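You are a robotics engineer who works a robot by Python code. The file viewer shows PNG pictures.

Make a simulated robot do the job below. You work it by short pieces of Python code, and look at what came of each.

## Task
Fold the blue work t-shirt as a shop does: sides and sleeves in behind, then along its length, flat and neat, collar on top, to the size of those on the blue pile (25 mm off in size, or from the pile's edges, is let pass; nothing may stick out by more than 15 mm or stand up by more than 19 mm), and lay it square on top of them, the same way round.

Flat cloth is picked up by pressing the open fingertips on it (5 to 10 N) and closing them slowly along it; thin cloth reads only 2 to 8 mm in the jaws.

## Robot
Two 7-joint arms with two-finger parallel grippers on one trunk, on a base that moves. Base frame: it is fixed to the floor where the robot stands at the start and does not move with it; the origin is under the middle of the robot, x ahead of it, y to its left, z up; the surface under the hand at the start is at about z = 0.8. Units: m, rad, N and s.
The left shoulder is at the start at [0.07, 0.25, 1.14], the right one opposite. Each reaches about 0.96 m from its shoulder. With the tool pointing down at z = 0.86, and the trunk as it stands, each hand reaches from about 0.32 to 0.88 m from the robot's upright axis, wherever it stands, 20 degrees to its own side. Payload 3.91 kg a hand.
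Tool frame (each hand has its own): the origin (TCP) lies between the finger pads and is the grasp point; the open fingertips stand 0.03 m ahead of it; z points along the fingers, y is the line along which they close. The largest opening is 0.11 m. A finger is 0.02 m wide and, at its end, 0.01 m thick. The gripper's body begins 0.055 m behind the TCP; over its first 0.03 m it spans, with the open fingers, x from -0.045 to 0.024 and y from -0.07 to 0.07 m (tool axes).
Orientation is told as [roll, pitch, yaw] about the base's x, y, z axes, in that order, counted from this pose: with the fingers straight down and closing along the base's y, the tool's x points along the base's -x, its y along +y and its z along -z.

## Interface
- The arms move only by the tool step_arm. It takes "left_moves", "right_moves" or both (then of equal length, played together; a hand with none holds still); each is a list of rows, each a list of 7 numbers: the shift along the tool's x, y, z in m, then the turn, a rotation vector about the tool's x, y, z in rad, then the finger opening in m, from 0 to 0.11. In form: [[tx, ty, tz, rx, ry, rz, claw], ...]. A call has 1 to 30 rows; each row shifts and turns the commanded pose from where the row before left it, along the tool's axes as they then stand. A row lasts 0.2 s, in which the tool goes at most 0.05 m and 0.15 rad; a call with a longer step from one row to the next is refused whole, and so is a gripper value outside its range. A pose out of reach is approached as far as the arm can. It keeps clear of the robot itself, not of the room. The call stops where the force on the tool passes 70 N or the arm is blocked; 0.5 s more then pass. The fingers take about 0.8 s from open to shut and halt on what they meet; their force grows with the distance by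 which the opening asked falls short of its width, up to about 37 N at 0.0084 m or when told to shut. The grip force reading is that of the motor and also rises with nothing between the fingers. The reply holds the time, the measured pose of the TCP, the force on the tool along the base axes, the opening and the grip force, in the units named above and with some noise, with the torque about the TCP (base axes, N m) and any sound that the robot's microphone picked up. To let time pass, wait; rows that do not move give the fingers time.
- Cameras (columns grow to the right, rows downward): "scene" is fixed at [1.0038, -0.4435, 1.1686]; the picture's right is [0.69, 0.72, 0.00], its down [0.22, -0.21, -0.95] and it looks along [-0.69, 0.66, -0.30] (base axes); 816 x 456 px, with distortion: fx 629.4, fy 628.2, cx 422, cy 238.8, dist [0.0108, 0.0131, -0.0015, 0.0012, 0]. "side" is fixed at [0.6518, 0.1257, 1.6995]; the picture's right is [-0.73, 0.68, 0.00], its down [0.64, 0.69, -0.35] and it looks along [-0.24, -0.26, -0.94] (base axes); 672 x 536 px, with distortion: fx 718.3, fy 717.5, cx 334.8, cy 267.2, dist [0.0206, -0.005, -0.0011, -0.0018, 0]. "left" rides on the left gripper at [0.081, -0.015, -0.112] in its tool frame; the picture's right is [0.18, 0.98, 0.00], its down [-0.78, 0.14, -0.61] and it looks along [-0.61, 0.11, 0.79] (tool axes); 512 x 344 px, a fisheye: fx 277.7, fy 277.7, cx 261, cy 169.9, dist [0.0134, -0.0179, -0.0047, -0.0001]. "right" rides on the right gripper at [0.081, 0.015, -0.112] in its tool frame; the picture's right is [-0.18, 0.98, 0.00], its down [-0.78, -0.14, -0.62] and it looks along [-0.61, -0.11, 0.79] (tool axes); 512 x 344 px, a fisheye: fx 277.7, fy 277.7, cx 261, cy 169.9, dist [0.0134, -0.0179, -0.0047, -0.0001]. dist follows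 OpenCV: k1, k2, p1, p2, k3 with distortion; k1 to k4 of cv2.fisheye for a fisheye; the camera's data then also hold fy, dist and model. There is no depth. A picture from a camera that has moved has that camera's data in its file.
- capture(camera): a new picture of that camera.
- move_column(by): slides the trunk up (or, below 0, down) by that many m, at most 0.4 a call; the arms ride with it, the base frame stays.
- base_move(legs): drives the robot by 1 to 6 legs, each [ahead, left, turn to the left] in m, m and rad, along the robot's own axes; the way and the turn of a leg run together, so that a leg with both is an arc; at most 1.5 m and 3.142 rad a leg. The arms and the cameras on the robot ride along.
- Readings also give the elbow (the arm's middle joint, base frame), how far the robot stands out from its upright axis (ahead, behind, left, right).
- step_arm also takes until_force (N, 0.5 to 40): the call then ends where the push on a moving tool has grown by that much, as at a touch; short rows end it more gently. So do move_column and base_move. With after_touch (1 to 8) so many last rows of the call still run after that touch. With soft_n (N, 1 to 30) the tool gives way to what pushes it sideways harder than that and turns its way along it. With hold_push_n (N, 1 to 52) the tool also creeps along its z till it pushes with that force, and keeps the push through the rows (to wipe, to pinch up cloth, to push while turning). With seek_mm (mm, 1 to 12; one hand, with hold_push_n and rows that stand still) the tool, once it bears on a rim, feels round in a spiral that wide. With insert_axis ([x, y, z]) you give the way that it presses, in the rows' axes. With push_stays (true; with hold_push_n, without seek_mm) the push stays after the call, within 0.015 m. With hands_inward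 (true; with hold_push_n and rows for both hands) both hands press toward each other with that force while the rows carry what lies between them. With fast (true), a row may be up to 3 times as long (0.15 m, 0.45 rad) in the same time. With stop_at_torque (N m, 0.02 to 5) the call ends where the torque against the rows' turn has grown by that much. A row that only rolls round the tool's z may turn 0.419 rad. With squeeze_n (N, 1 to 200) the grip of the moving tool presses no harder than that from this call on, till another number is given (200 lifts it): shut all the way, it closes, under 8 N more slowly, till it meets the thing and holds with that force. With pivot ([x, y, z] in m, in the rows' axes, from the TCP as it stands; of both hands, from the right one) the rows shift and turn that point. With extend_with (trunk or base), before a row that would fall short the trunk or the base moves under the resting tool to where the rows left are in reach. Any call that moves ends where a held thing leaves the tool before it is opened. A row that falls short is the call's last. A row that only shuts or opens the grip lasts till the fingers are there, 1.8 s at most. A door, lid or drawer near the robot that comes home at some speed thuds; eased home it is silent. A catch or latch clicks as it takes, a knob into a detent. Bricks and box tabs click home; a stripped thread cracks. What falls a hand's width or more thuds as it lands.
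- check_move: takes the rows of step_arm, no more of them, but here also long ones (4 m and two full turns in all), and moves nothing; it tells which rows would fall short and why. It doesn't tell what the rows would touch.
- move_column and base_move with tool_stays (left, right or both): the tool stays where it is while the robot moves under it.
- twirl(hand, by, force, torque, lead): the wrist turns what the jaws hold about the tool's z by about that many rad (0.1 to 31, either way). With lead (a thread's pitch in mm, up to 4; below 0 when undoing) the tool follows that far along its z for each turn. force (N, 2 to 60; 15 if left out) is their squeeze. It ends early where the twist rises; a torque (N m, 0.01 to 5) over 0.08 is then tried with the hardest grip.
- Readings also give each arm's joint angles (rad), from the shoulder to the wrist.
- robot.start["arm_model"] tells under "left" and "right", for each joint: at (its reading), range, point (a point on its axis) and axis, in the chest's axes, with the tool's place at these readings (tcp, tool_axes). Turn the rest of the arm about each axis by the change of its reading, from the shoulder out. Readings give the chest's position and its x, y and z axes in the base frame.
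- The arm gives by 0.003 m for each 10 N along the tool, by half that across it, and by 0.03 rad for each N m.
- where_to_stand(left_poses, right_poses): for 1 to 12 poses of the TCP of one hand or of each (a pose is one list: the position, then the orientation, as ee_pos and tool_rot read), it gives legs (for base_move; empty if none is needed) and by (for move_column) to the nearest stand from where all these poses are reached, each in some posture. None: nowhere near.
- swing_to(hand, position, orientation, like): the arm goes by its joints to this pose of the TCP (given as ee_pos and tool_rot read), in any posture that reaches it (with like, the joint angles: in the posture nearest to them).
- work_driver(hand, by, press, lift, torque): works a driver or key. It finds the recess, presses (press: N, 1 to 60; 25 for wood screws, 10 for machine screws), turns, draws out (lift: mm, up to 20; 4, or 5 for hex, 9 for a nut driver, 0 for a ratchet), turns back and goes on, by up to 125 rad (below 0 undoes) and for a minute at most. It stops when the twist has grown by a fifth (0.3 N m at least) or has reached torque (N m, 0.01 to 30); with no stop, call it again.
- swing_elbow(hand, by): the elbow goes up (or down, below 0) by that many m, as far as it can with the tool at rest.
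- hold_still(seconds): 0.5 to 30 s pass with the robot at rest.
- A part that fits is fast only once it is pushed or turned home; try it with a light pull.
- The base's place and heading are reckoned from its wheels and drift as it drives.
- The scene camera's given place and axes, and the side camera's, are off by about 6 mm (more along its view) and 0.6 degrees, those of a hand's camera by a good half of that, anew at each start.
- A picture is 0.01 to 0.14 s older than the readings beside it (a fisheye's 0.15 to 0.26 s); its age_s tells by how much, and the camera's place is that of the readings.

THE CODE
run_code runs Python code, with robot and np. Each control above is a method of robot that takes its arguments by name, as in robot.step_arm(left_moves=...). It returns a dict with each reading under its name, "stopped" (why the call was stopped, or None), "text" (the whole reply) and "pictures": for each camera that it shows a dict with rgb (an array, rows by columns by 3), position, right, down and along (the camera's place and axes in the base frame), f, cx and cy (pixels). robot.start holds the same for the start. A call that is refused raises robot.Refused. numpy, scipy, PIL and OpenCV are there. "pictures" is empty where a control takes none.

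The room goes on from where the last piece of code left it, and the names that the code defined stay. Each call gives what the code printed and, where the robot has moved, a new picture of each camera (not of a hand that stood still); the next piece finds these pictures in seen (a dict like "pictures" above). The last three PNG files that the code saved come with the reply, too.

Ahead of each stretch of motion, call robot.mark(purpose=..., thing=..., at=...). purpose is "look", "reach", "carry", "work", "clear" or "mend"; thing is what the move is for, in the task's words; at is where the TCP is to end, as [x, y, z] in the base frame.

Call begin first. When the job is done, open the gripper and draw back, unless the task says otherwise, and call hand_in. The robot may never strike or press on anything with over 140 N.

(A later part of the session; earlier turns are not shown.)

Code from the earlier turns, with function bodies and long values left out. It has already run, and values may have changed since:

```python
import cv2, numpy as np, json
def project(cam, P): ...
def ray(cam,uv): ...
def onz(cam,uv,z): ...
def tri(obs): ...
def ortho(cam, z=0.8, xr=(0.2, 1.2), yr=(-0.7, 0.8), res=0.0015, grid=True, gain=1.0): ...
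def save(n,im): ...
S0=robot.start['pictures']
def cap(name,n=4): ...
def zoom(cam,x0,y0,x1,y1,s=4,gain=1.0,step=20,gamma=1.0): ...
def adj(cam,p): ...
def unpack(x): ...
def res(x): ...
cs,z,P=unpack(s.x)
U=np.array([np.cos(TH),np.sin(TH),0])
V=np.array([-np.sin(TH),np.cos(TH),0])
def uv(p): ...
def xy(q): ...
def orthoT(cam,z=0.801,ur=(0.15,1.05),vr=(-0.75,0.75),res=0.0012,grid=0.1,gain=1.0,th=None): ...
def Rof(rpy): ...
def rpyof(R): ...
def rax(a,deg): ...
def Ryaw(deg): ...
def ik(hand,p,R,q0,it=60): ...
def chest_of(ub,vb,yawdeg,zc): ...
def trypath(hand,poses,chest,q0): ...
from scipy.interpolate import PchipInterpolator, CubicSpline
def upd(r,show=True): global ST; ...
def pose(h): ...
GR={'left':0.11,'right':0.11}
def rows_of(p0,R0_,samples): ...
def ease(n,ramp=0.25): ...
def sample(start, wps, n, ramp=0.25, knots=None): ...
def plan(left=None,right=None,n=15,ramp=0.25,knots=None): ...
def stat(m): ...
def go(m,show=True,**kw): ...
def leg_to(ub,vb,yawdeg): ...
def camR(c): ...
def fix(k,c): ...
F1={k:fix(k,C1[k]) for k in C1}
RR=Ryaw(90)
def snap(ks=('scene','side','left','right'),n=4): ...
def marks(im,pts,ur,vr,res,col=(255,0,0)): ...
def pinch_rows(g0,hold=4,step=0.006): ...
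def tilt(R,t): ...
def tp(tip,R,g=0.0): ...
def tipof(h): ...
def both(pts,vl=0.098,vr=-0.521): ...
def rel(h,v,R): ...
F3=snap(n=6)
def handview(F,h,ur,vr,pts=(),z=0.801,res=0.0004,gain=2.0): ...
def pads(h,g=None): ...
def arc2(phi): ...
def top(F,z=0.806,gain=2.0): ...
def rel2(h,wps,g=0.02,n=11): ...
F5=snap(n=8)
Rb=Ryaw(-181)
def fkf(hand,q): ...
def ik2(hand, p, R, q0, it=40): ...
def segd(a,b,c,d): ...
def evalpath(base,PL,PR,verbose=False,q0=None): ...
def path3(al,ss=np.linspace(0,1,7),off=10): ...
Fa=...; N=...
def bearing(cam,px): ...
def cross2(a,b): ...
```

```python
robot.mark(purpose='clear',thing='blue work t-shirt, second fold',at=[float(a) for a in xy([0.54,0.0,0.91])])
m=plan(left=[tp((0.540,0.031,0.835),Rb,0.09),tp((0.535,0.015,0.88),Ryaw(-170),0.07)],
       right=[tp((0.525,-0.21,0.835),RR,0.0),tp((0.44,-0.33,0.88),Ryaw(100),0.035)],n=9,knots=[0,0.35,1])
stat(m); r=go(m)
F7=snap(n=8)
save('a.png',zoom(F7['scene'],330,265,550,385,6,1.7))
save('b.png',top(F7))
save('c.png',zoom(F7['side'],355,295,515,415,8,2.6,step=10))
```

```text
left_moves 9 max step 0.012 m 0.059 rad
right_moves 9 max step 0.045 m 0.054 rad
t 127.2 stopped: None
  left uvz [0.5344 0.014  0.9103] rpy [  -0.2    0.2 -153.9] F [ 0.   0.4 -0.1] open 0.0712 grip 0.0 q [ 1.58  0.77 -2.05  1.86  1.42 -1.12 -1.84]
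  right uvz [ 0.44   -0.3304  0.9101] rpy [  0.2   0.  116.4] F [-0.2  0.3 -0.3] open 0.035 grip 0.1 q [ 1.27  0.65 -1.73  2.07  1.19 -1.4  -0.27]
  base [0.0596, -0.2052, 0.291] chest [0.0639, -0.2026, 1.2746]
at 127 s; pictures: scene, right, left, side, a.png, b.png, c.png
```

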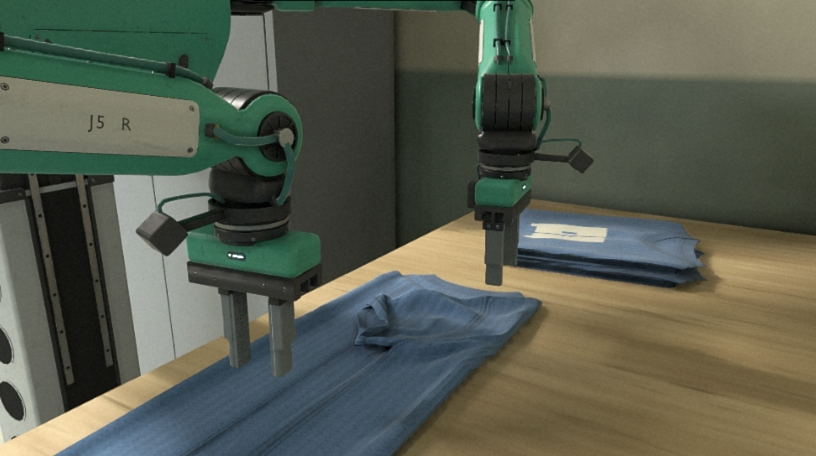

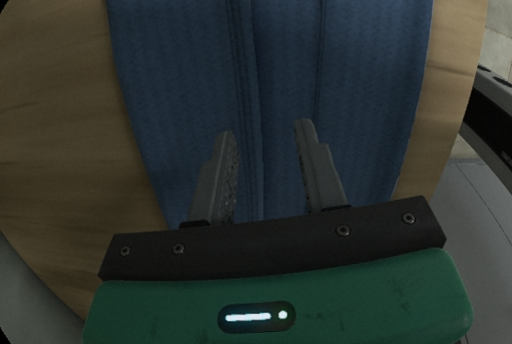

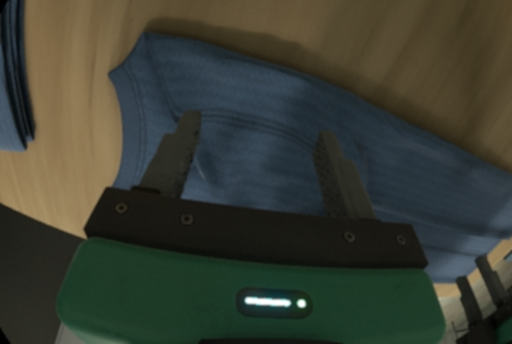

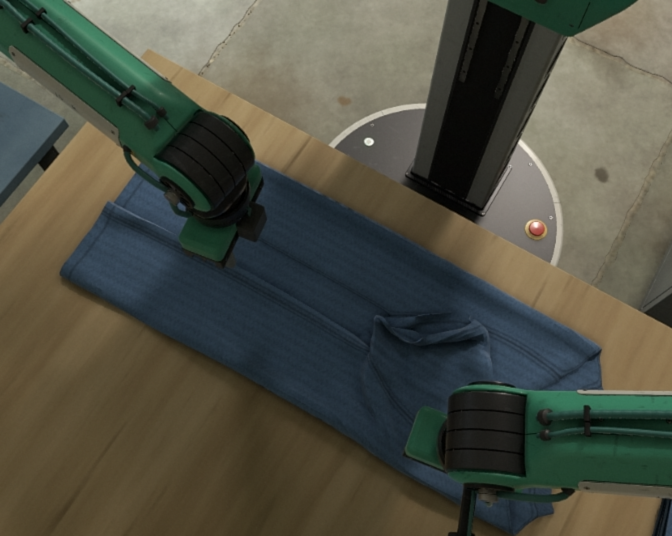

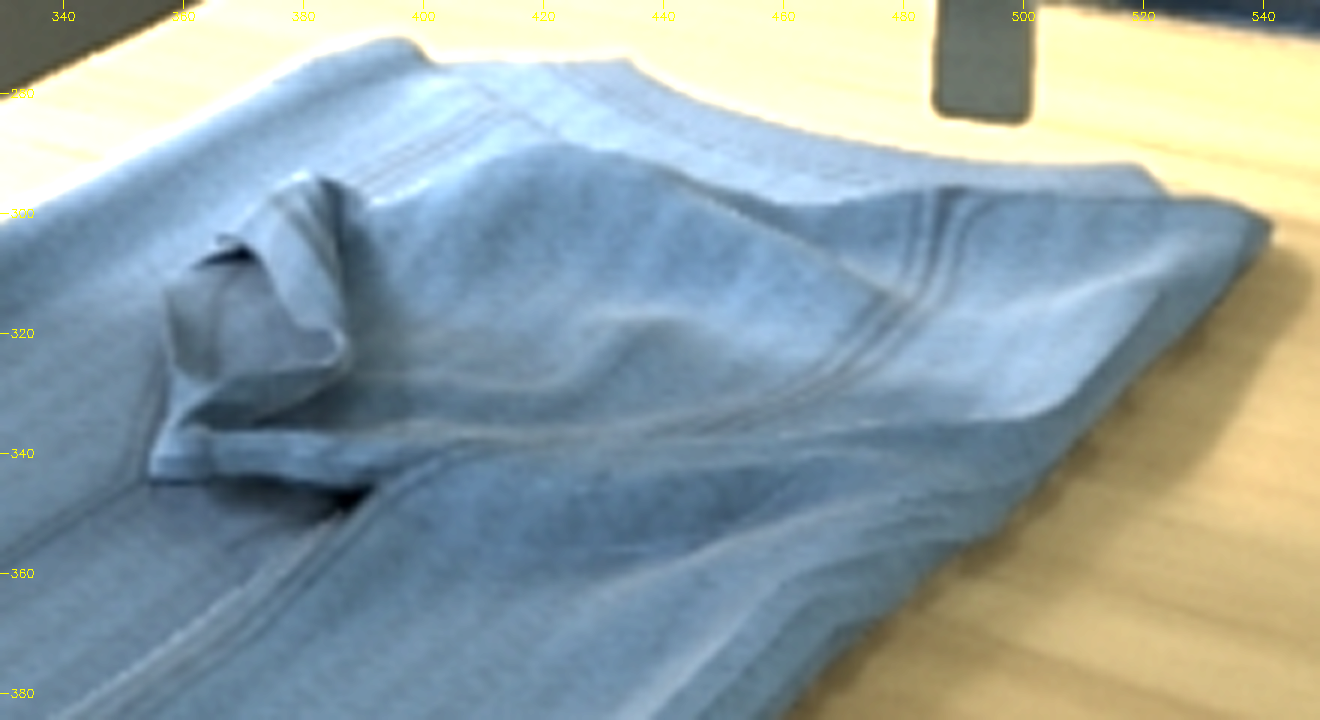

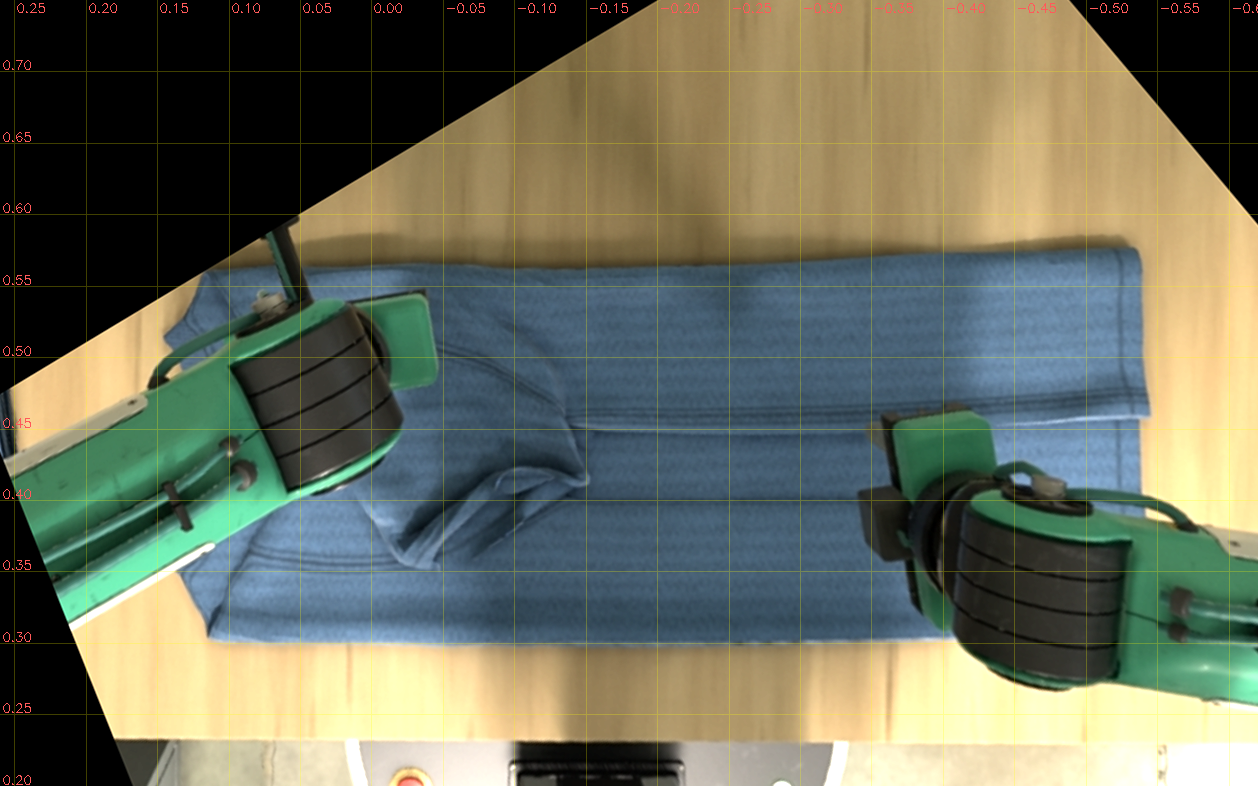

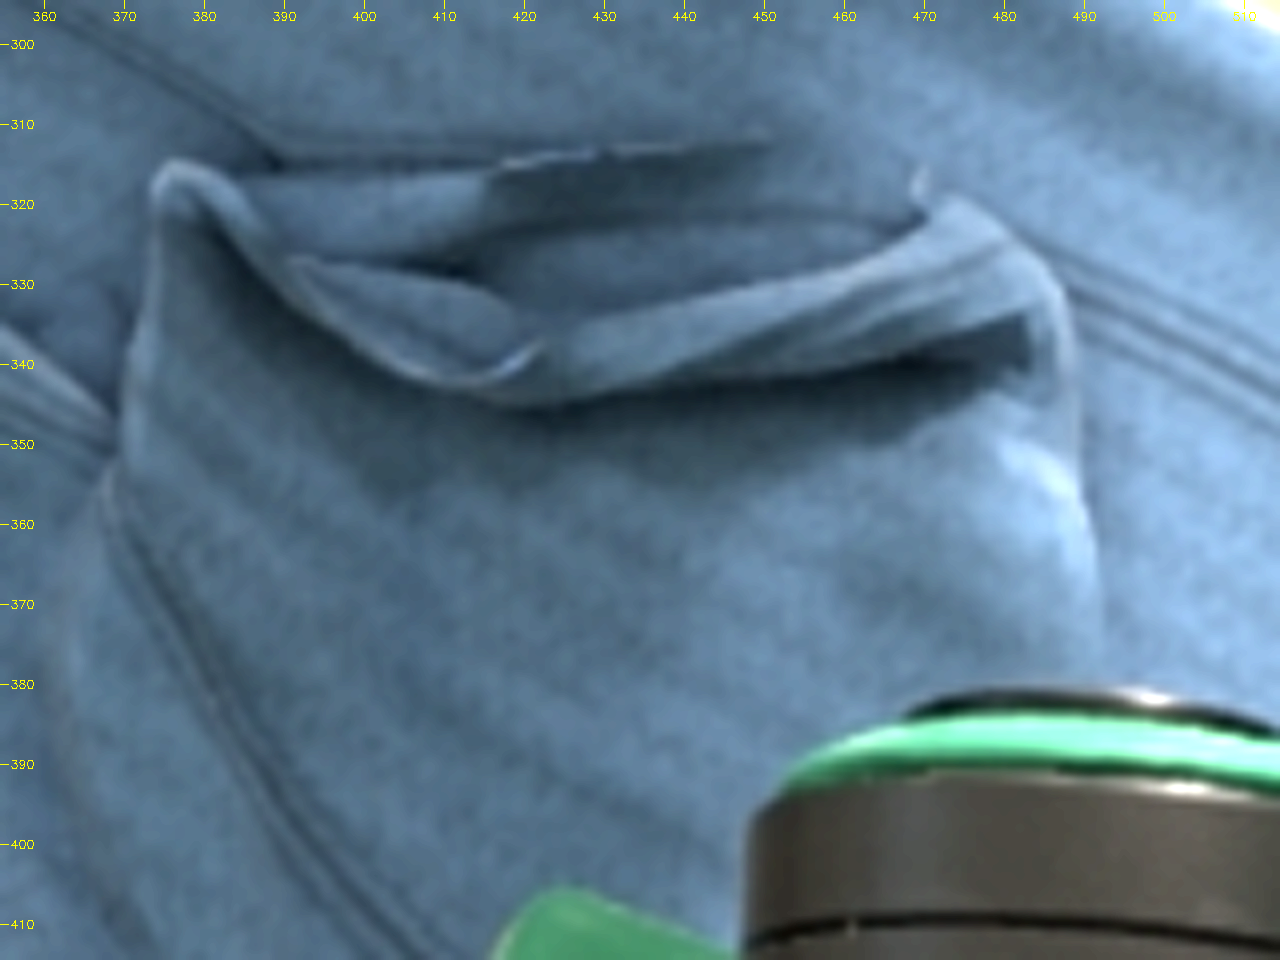

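```python
for n,a,b in [('lip',(385,323),(418,343)),('T',(380.5,294),(479,325)),('Lc',(356,340),(376,316)),('bulge',(423,289),(487,360)),('back rim',(357,313),(445,311)),('seam',(483,316),(478,470))]:
    p,e=tri([(F7['scene'],a),(F7['side'],b)]); print(n,np.round(uv(p),4),np.round(e,4))
```

```text
lip [ 0.4197 -0.0873  0.8196] [0.0008 0.0008]
T [ 0.3687 -0.0307  0.8313] [0.0044 0.0044]
Lc [ 0.4174 -0.1493  0.8212] [0. 0.]
bulge [ 4.125e-01 -2.000e-04  8.392e-01] [0.0114 0.0114]
back rim [ 0.3661 -0.0774  0.8182] [0.0004 0.0004]
seam [0.5067 0.0469 0.7962] [0.0087 0.0087]
at 127 s; pictures: none, as the robot has not moved
```

```python
robot.mark(purpose='reach',thing='blue work t-shirt, both hem corners',at=[float(a) for a in xy([0.566,-0.52,0.83])])
r=upd(robot.move_column(by=0.06),False)
r=upd(robot.base_move(legs=[leg_to(0,-0.215,-25)]))
def yawof(h):
    R=pose(h)[1]; x=uv(R[:,0]); return np.degrees(np.arctan2(-x[1],-x[0]))
print(yawof('left'),yawof('right'))
def Rn(yaw,al): return rax(V,-al)@Ryaw(yaw)
def Rf(yaw,al): return rax(V,al)@Ryaw(yaw)
def path_rows(h,knots,tips,yaws,als,gs,n,ramp=0.25,Rfun=None):
    # smooth path in tip position, yaw and lean; the first entries describe the present pose
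    k=np.array(knots,float)/knots[-1]; s=np.clip(ease(n,ramp),0,1)
    f=PchipInterpolator(k,np.c_[np.array(tips,float),yaws,als,gs])
    S=[tp(x[:3],Rfun(x[3],x[4]),float(np.clip(x[5],0,0.11))) for x in f(s)]
    p,R=pose(h); return rows_of(p,R,S)
yl=yawof('left'); yl=yl-360 if yl>0 else yl
m=dict(left_moves=path_rows('left',[0,0.55,1],[tipof('left'),(0.575,-0.44,0.92),(0.568,-0.52,0.845)],[yl,yl+0.6*(85-yl),85],[0,3,5],[GR['left'],0.045,0.034],24,0.2,Rf),
       right_moves=path_rows('right',[0,0.55,1],[tipof('right'),(0.325,-0.527,0.895),(0.313,-0.527,0.845)],[yawof('right'),88,95],[0,3,5],[GR['right'],0.034,0.034],24,0.2,Rn))
stat(m); t=robot.check_move(**m)['text']; print(t)
```

```text
t 130.6 stopped: None
  left uvz [ 0.581  -0.2404  0.9701] rpy [  -0.2    0.2 -179.5] F [-0.3  0.3  0.2] open 0.0712 grip 0.1 q [ 1.58  0.78 -2.05  1.87  1.42 -1.12 -1.84]
  right uvz [ 0.3478 -0.5098  0.9699] rpy [ 0.2  0.  90.8] F [-0.1  0.2  0. ] open 0.035 grip 0.2 q [ 1.28  0.65 -1.74  2.07  1.19 -1.39 -0.27]
  base [0.0587, -0.2067, -0.16] chest [0.0662, -0.2058, 1.3335]
163.9923227855131 74.31381052823549
left_moves 24 max step 0.022 m 0.291 rad
right_moves 24 max step 0.006 m 0.025 rad
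every row is in reach
at 131 s; pictures: scene, right, left, side
```

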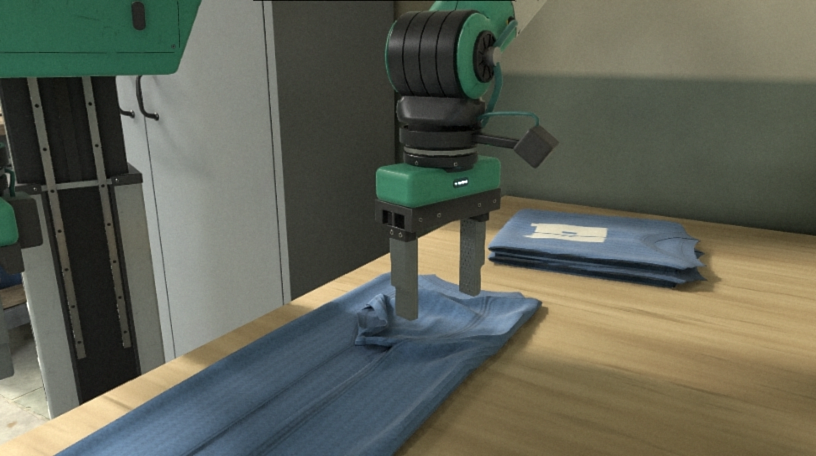

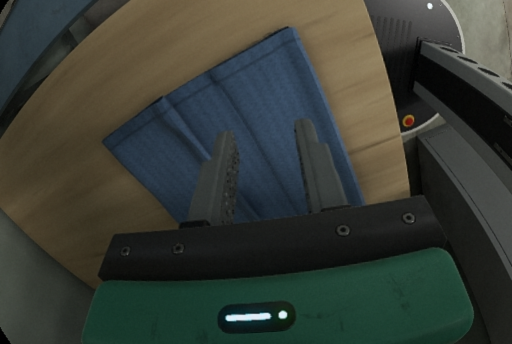

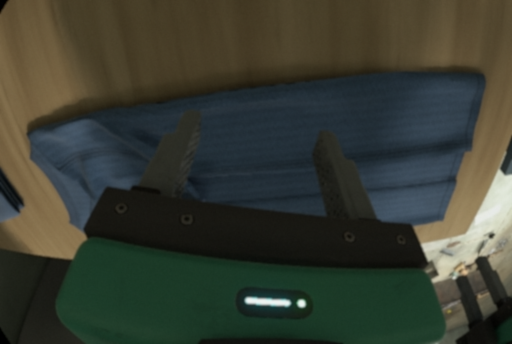

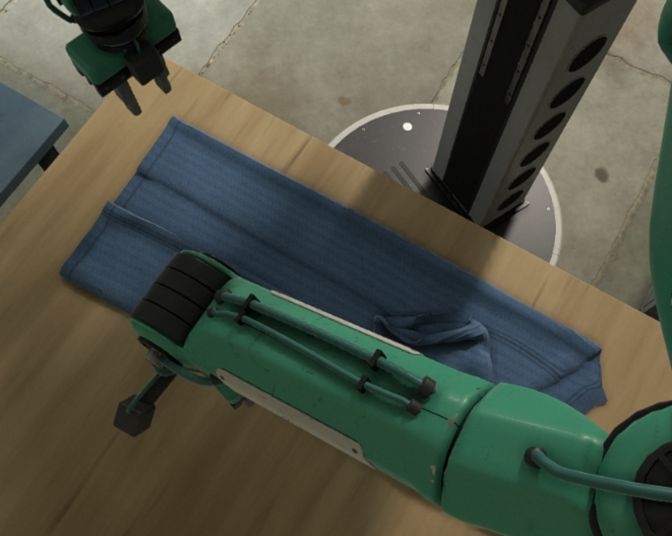

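```python
r=go(m,fast=True)
F=snap()
save('a.png',np.hstack([handview(F,'left',(0.46,0.66),(-0.6,-0.42),pads('left'),z=0.805,res=0.0003,gain=2.4),handview(F,'right',(0.24,0.44),(-0.6,-0.42),pads('right'),z=0.805,res=0.0003)]))
```

```text
t 136.5 stopped: None
  left uvz [ 0.5711 -0.5196  0.8747] rpy [  5.1   0.4 101.7] F [-0.1  0.1  0.1] open 0.0333 grip 0.0 q [ 1.28  0.05 -1.85  0.97  1.57 -1.18  2.88]
  right uvz [ 0.3111 -0.5268  0.8747] rpy [ -5.    0.3 111.3] F [ 0.1  0.1 -0.1] open 0.035 grip 0.0 q [ 1.15  0.72 -1.89  2.06  0.9  -1.19 -0.57]
  base [0.0587, -0.2066, -0.16] chest [0.0666, -0.2068, 1.3334]
at 136 s; pictures: scene, right, left, side, a.png
```

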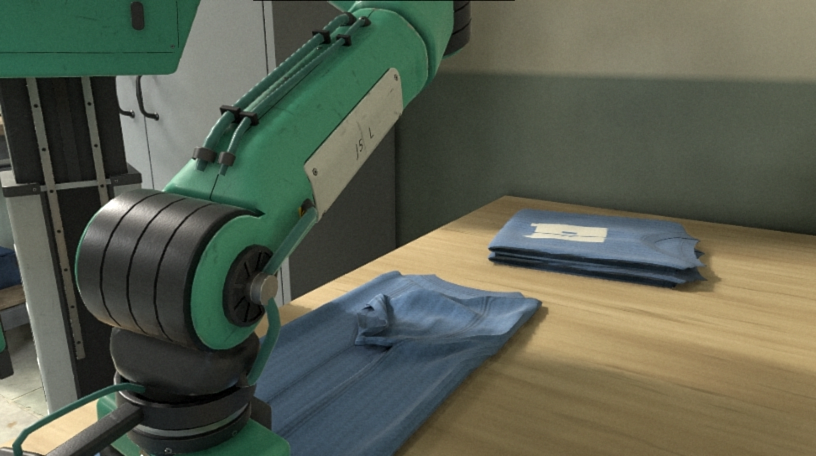

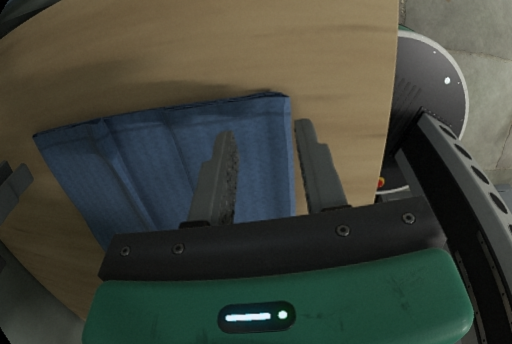

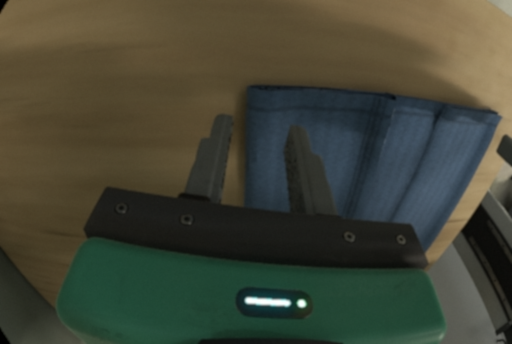

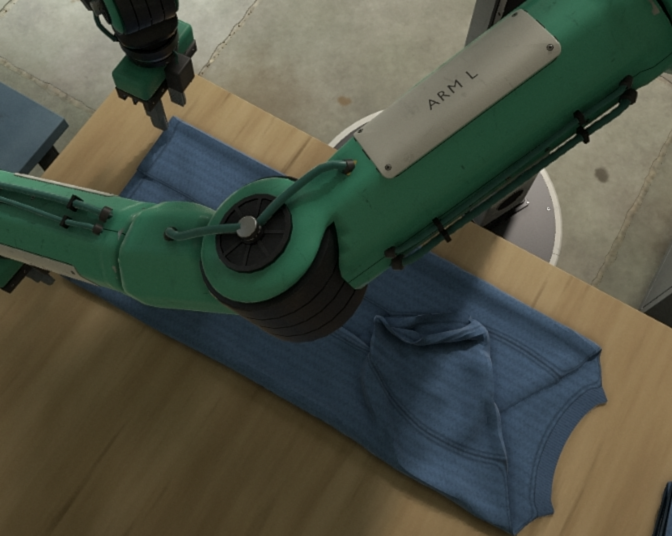

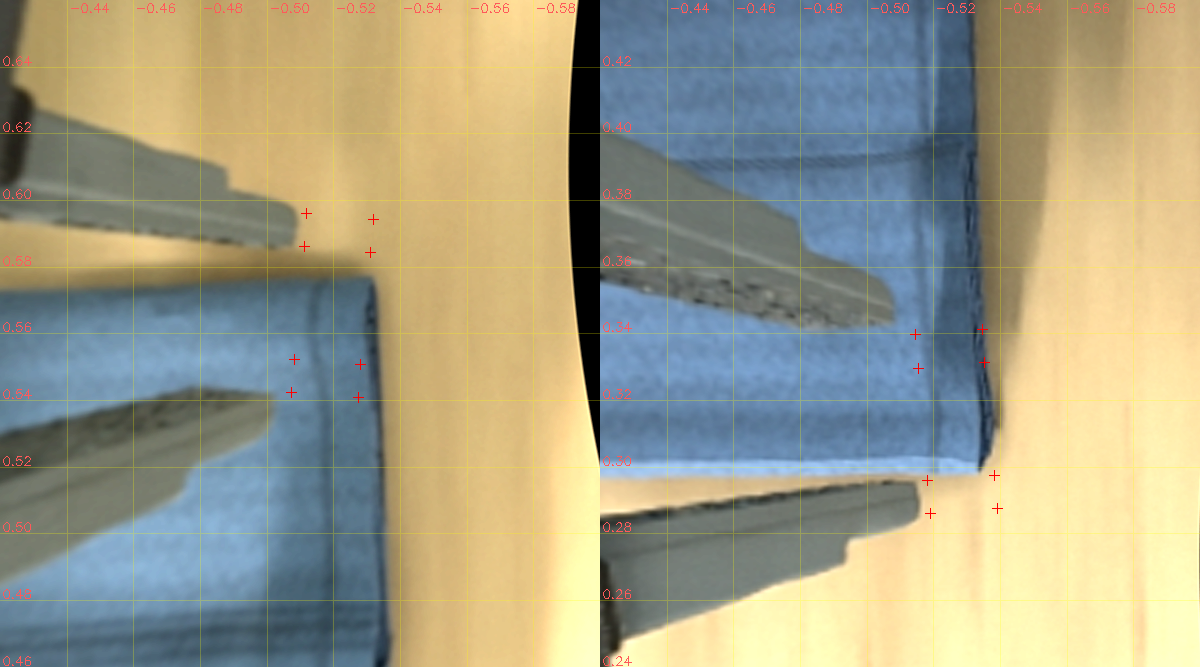

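```python
m=plan(left=[tp((0.566,-0.517,0.822),Rf(85,5),0.034),tp((0.566,-0.517,0.805),Rf(85,5),0.034)],right=[tp((0.3075,-0.520,0.822),Rn(95,5),0.034),tp((0.3075,-0.520,0.805),Rn(95,5),0.034)],n=7)
r=go(m,show=False)
def side_pinch(h,inward,g0,gs,hold=4):
    R=pose(h)[1]; y=R[:,1]; sgn=np.sign(y@inward); d=y*sgn; d[2]=0; d/=np.linalg.norm(d); dt=R.T@d
    rows=[[0,0,0,0,0,0,g0]]*hold; g=g0
    for gn in gs:
        s=(g-max(gn,0.008))/2 if g>0.008 else 0; rows=rows+[[float(dt[0]*s),float(dt[1]*s),0,0,0,0,gn]]; g=gn
    return rows
gs=[0.029,0.024,0.019,0.014,0.0,0.0]
robot.mark(purpose='work',thing='blue work t-shirt, pinch both hem corners',at=[float(a) for a in xy([0.555,-0.517,0.83])])
r=go(dict(left_moves=side_pinch('left',-U,0.034,gs),right_moves=side_pinch('right',U,0.034,gs)),hold_push_n=7)
F=snap()
save('a.png',np.hstack([zoom(F['left'],190,60,350,200,4,2.3),zoom(F['right'],180,60,340,200,4,2.0)]))
```

```text
t 140.8 stopped: None
  left uvz [ 0.5564 -0.516   0.8302] rpy [  4.6   0.6 101.3] F [1.3 1.4 6.1] open 0.0025 grip 37.2 q [ 1.2   0.03 -1.85  0.92  1.52 -1.13  2.87]
  right uvz [ 0.3172 -0.5183  0.8324] rpy [ -5.3   0.4 111.8] F [-1.5 -0.2  6.5] open 0.005 grip 5.6 q [ 1.08  0.66 -1.9   1.96  0.84 -1.14 -0.58]
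  base [0.0587, -0.2066, -0.16] chest [0.0649, -0.2065, 1.3336]
at 141 s; pictures: scene, right, left, side, a.png
```

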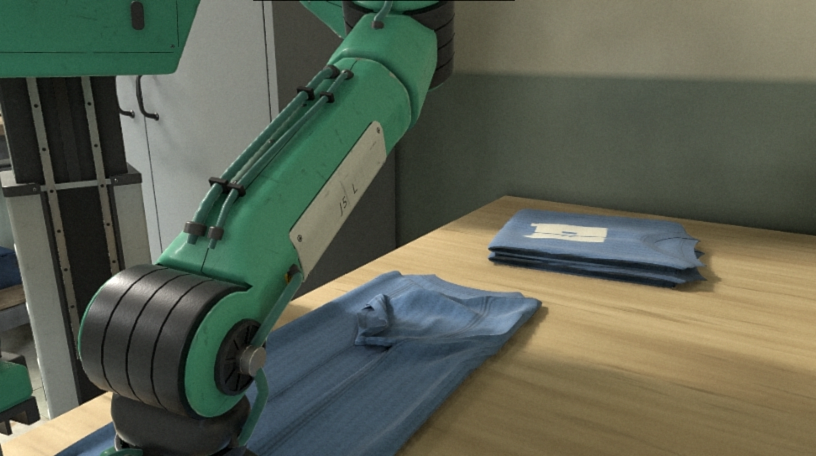

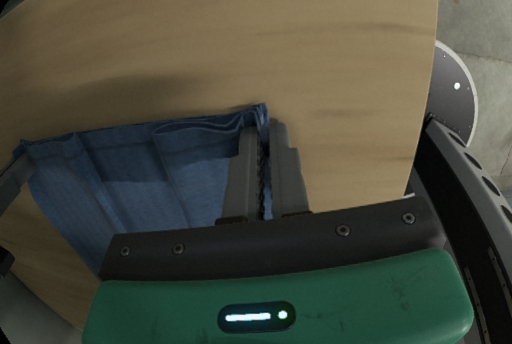

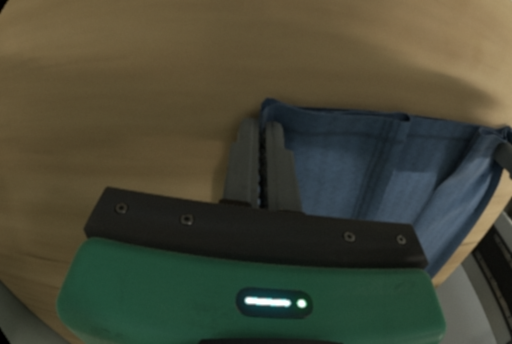

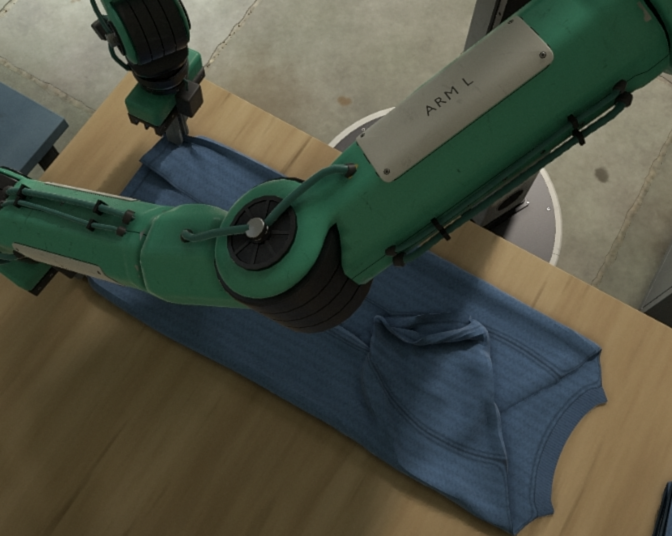

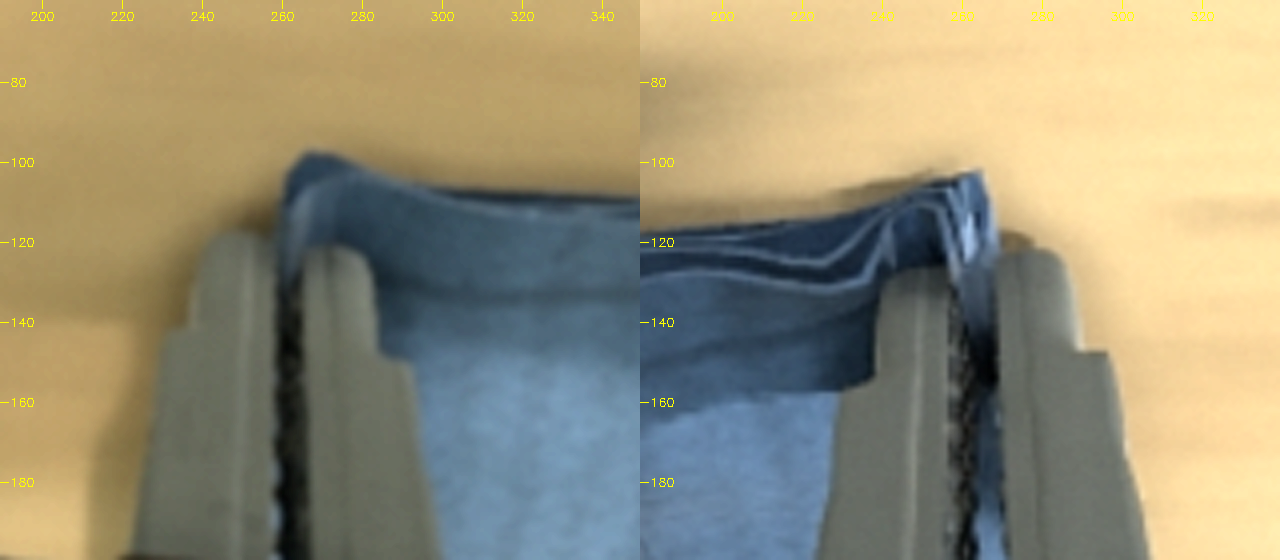

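```python
robot.mark(purpose='work',thing='blue work t-shirt, fold the hem up to the shoulders',at=[float(a) for a in xy([0.55,0.10,0.85])])
m=dict(left_moves=path_rows('left',[0,0.4,1],[tipof('left'),(0.555,-0.508,0.83),(0.556,-0.478,0.875)],[85,76,56],[5,6,8],[0,0,0],9,0.25,Rf),
       right_moves=path_rows('right',[0,0.4,1],[tipof('right'),(0.319,-0.511,0.83),(0.318,-0.480,0.875)],[95,104,124],[5,6,8],[0,0,0],9,0.25,Rn))
stat(m); t=robot.check_move(**m)['text']; print(t)
if 'every row' in t: r=go(m)
F=snap()
save('a.png',np.hstack([zoom(F['left'],200,20,460,220,3,2.3),zoom(F['right'],80,20,340,220,3,2.0)]))
save('b.png',zoom(F['side'],40,60,320,340,4,2.2))
```

```text
left_moves 9 max step 0.014 m 0.092 rad
right_moves 9 max step 0.014 m 0.092 rad
every row is in reach
t 143.4 stopped: None
  left uvz [ 0.5597 -0.4769  0.9028] rpy [ 7.2  4.5 73. ] F [-0.   0.2 -0.1] open 0.0022 grip 36.6 q [ 1.31  0.19 -1.81  1.19  1.58 -1.23  2.43]
  right uvz [ 0.315  -0.4797  0.902 ] rpy [ -6.3   4.6 140.2] F [-0.1  0.   0.1] open 0.0047 grip 4.7 q [ 1.23  0.61 -1.95  2.13  0.86 -1.23 -0.9 ]
  base [0.0586, -0.2066, -0.16] chest [0.0666, -0.2068, 1.3327]
at 144 s; pictures: scene, right, left, side, a.png, b.png
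```

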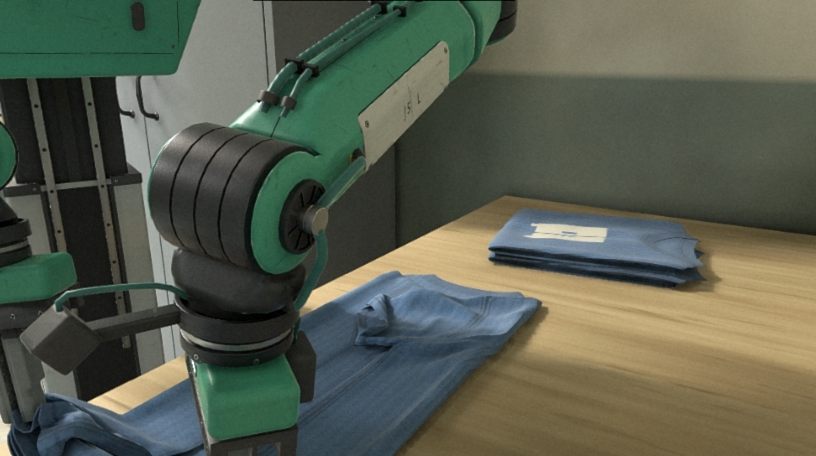

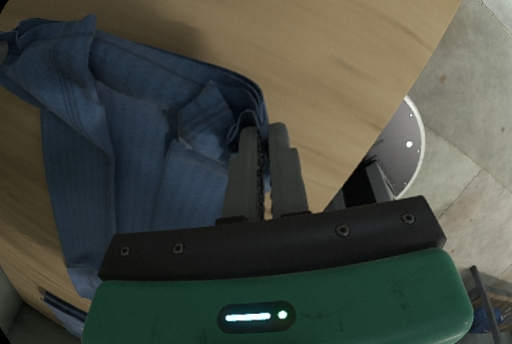

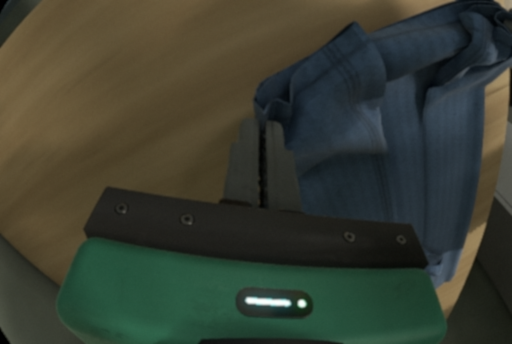

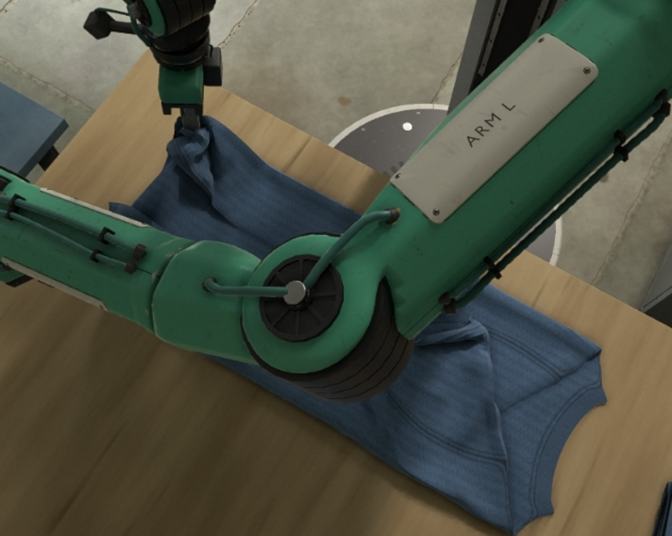

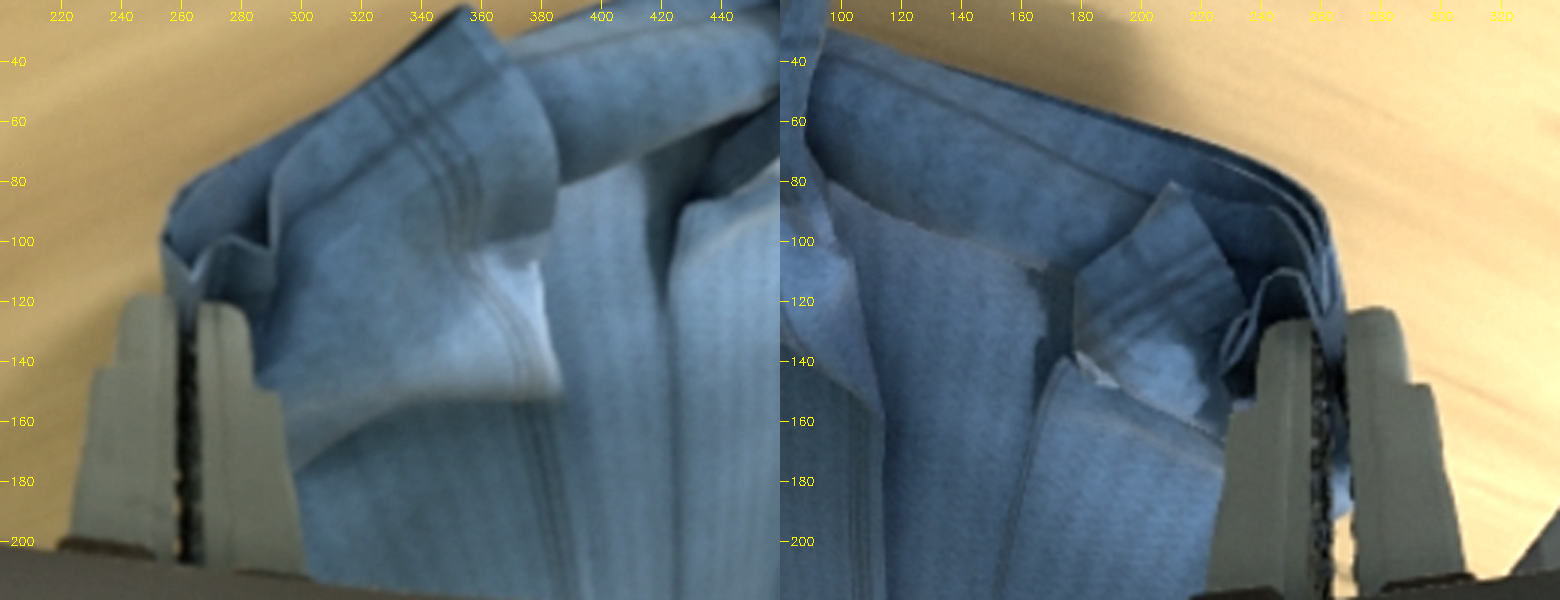

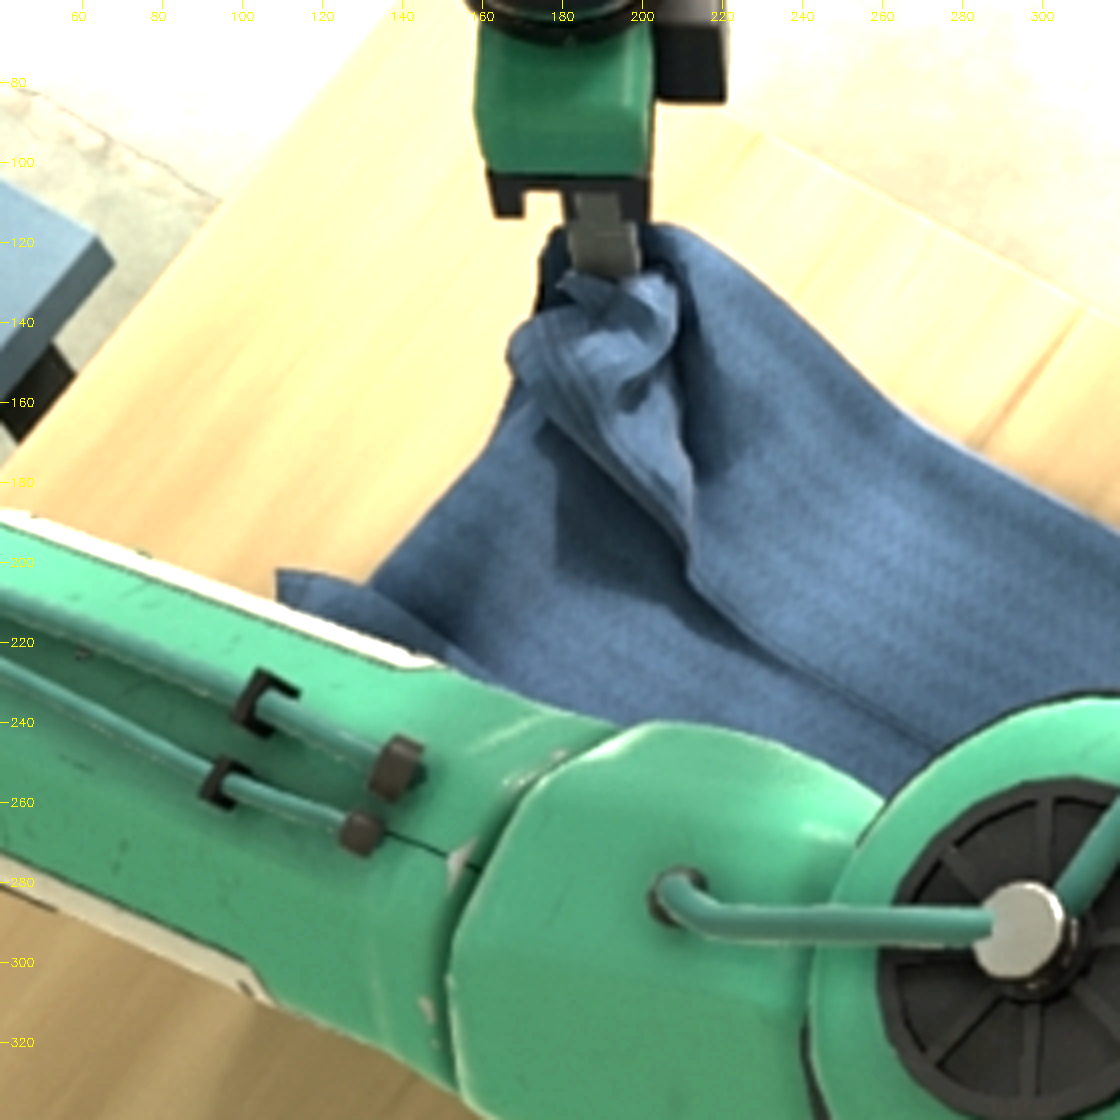

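```python
m=dict(left_moves=path_rows('left',[0,0.4,1],[tipof('left'),(0.565,-0.452,0.91),(0.566,-0.40,0.97)],[56,46,30],[8,10,12],[0,0,0],10,0.25,Rf),
       right_moves=path_rows('right',[0,0.4,1],[tipof('right'),(0.309,-0.454,0.91),(0.307,-0.402,0.97)],[124,134,150],[8,10,12],[0,0,0],10,0.25,Rn))
stat(m); t=robot.check_move(**m)['text']; print(t)
if 'every row' in t: r=go(m)
F=snap()
save('a.png',zoom(F['scene'],0,200,400,456,3,1.7))
save('b.png',zoom(F['side'],40,60,400,400,3,2.2))
```

```text
left_moves 10 max step 0.018 m 0.063 rad
right_moves 10 max step 0.018 m 0.063 rad
every row is in reach
t 146.4 stopped: None
  left uvz [ 0.5719 -0.3999  0.9983] rpy [ 6.  10.1 47. ] F [-0.8  0.4 -0.1] open 0.0022 grip 37.1 q [ 1.44  0.44 -1.75  1.48  1.67 -1.34  2.  ]
  right uvz [ 0.3009 -0.4021  0.9997] rpy [ -6.1  10.2 165.8] F [ 0.6  0.2 -0.1] open 0.0047 grip 4.4 q [ 1.41  0.42 -1.92  2.33  0.95 -1.38 -1.05]
  base [0.0587, -0.2066, -0.16] chest [0.0666, -0.2057, 1.3325]
at 146 s; pictures: scene, right, left, side, a.png, b.png
```

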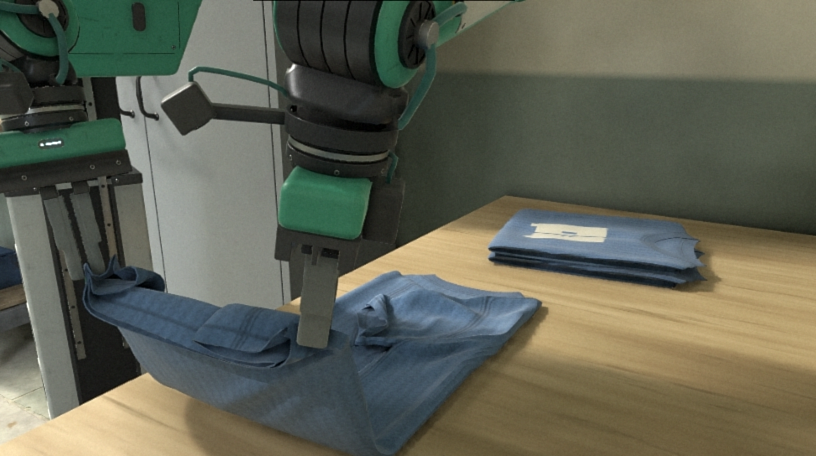

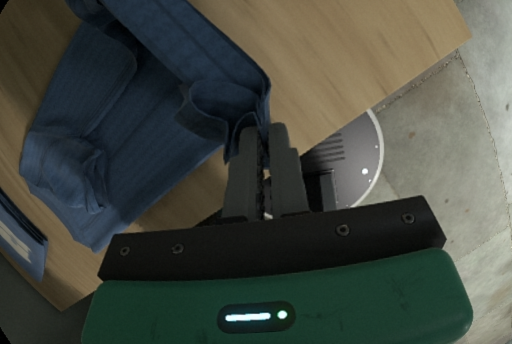

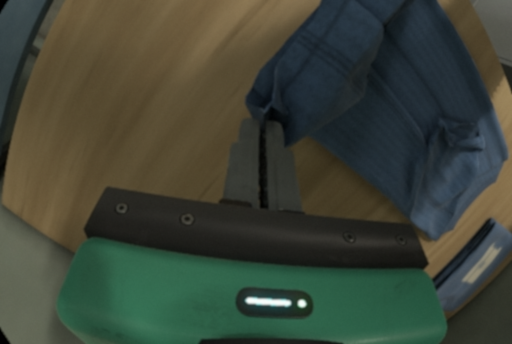

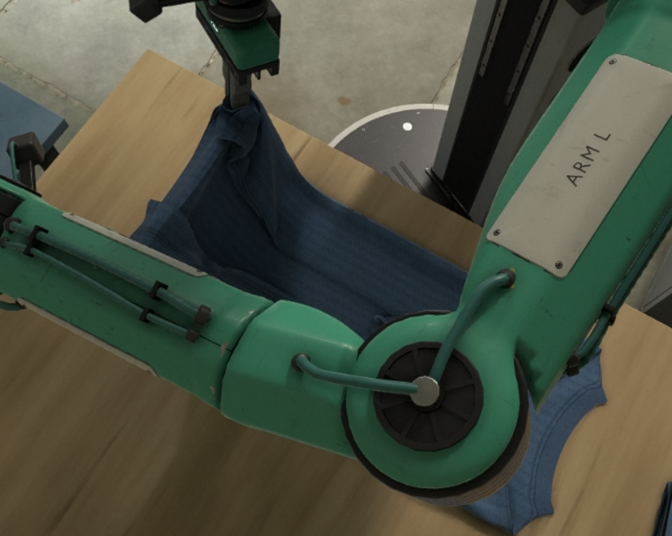

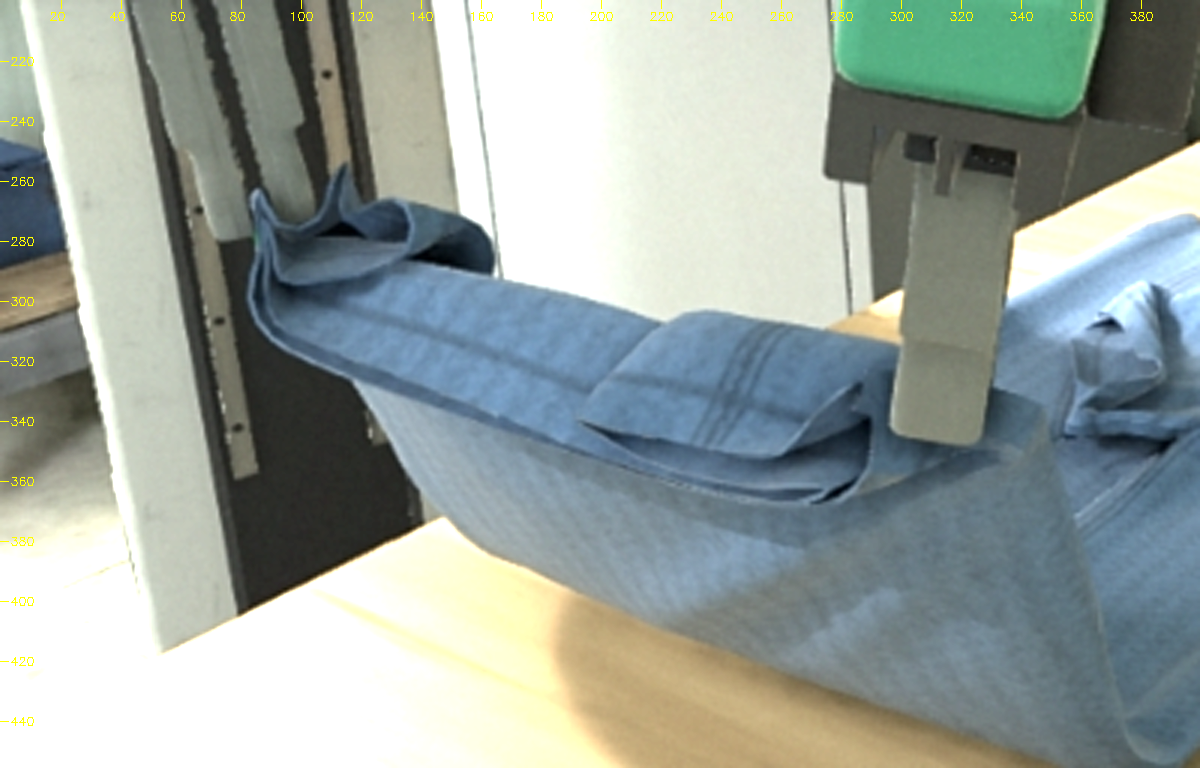

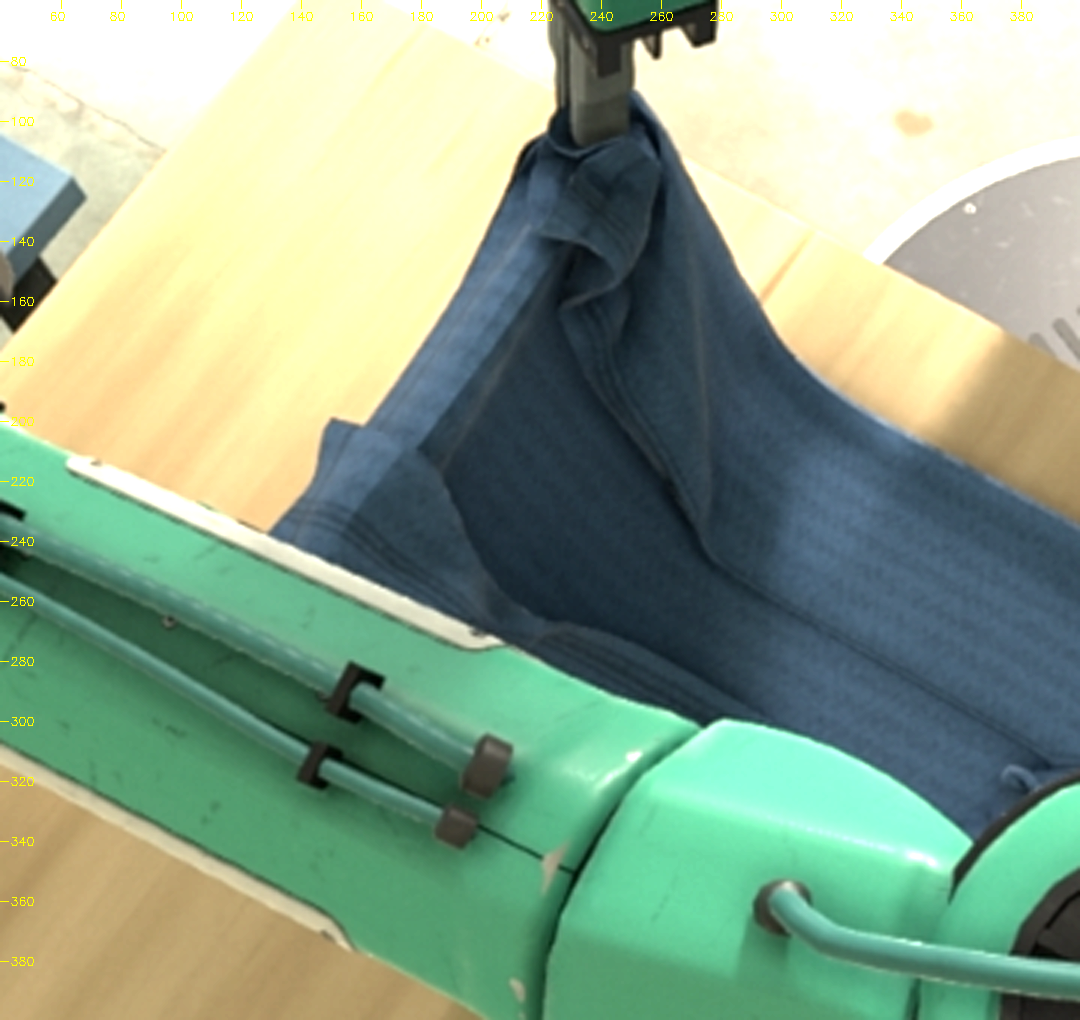

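```python
for an,af in [(25,25),(20,25),(15,22)]:
    m=dict(left_moves=path_rows('left',[0,0.45,1],[tipof('left'),(0.566,-0.32,1.04),(0.565,-0.215,1.095)],[30,10,-15],[12,(12+af)/2,af],[0,0,0],14,0.25,Rf),
       right_moves=path_rows('right',[0,0.45,1],[tipof('right'),(0.307,-0.322,1.04),(0.307,-0.217,1.095)],[150,170,195],[12,(12+an)/2,an],[0,0,0],14,0.25,Rn))
    stat(m); t=robot.check_move(**m)['text']; print(an,af,t)
    if 'every row' in t: break
AN,AF=an,af
if 'every row' in t: r=go(m)
F=snap()
save('a.png',zoom(F['scene'],60,60,560,456,2,1.6))
save('b.png',np.hstack([zoom(F['left'],140,0,460,220,2,2.3),zoom(F['right'],60,0,380,220,2,2.0)]))
```

```text
left_moves 14 max step 0.023 m 0.078 rad
right_moves 14 max step 0.023 m 0.078 rad
25 25 every row is in reach
t 150.3 stopped: None
  left uvz [ 0.5776 -0.2149  1.1208] rpy [-7.  24.1 -0.1] F [-0.   0.2 -0.2] open 0.0022 grip 36.9 q [ 1.52  0.9  -1.6   1.76  1.95 -1.62  1.05]
  right uvz [ 0.2936 -0.2175  1.1222] rpy [   6.6   24.  -146.9] F [ 0.   0.1 -0.1] open 0.0047 grip 4.4 q [ 1.67 -0.18 -1.73  2.28  1.14 -1.57 -1.35]
  base [0.0587, -0.2066, -0.16] chest [0.0667, -0.2034, 1.3326]
at 151 s; pictures: scene, right, left, side, a.png, b.png
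```

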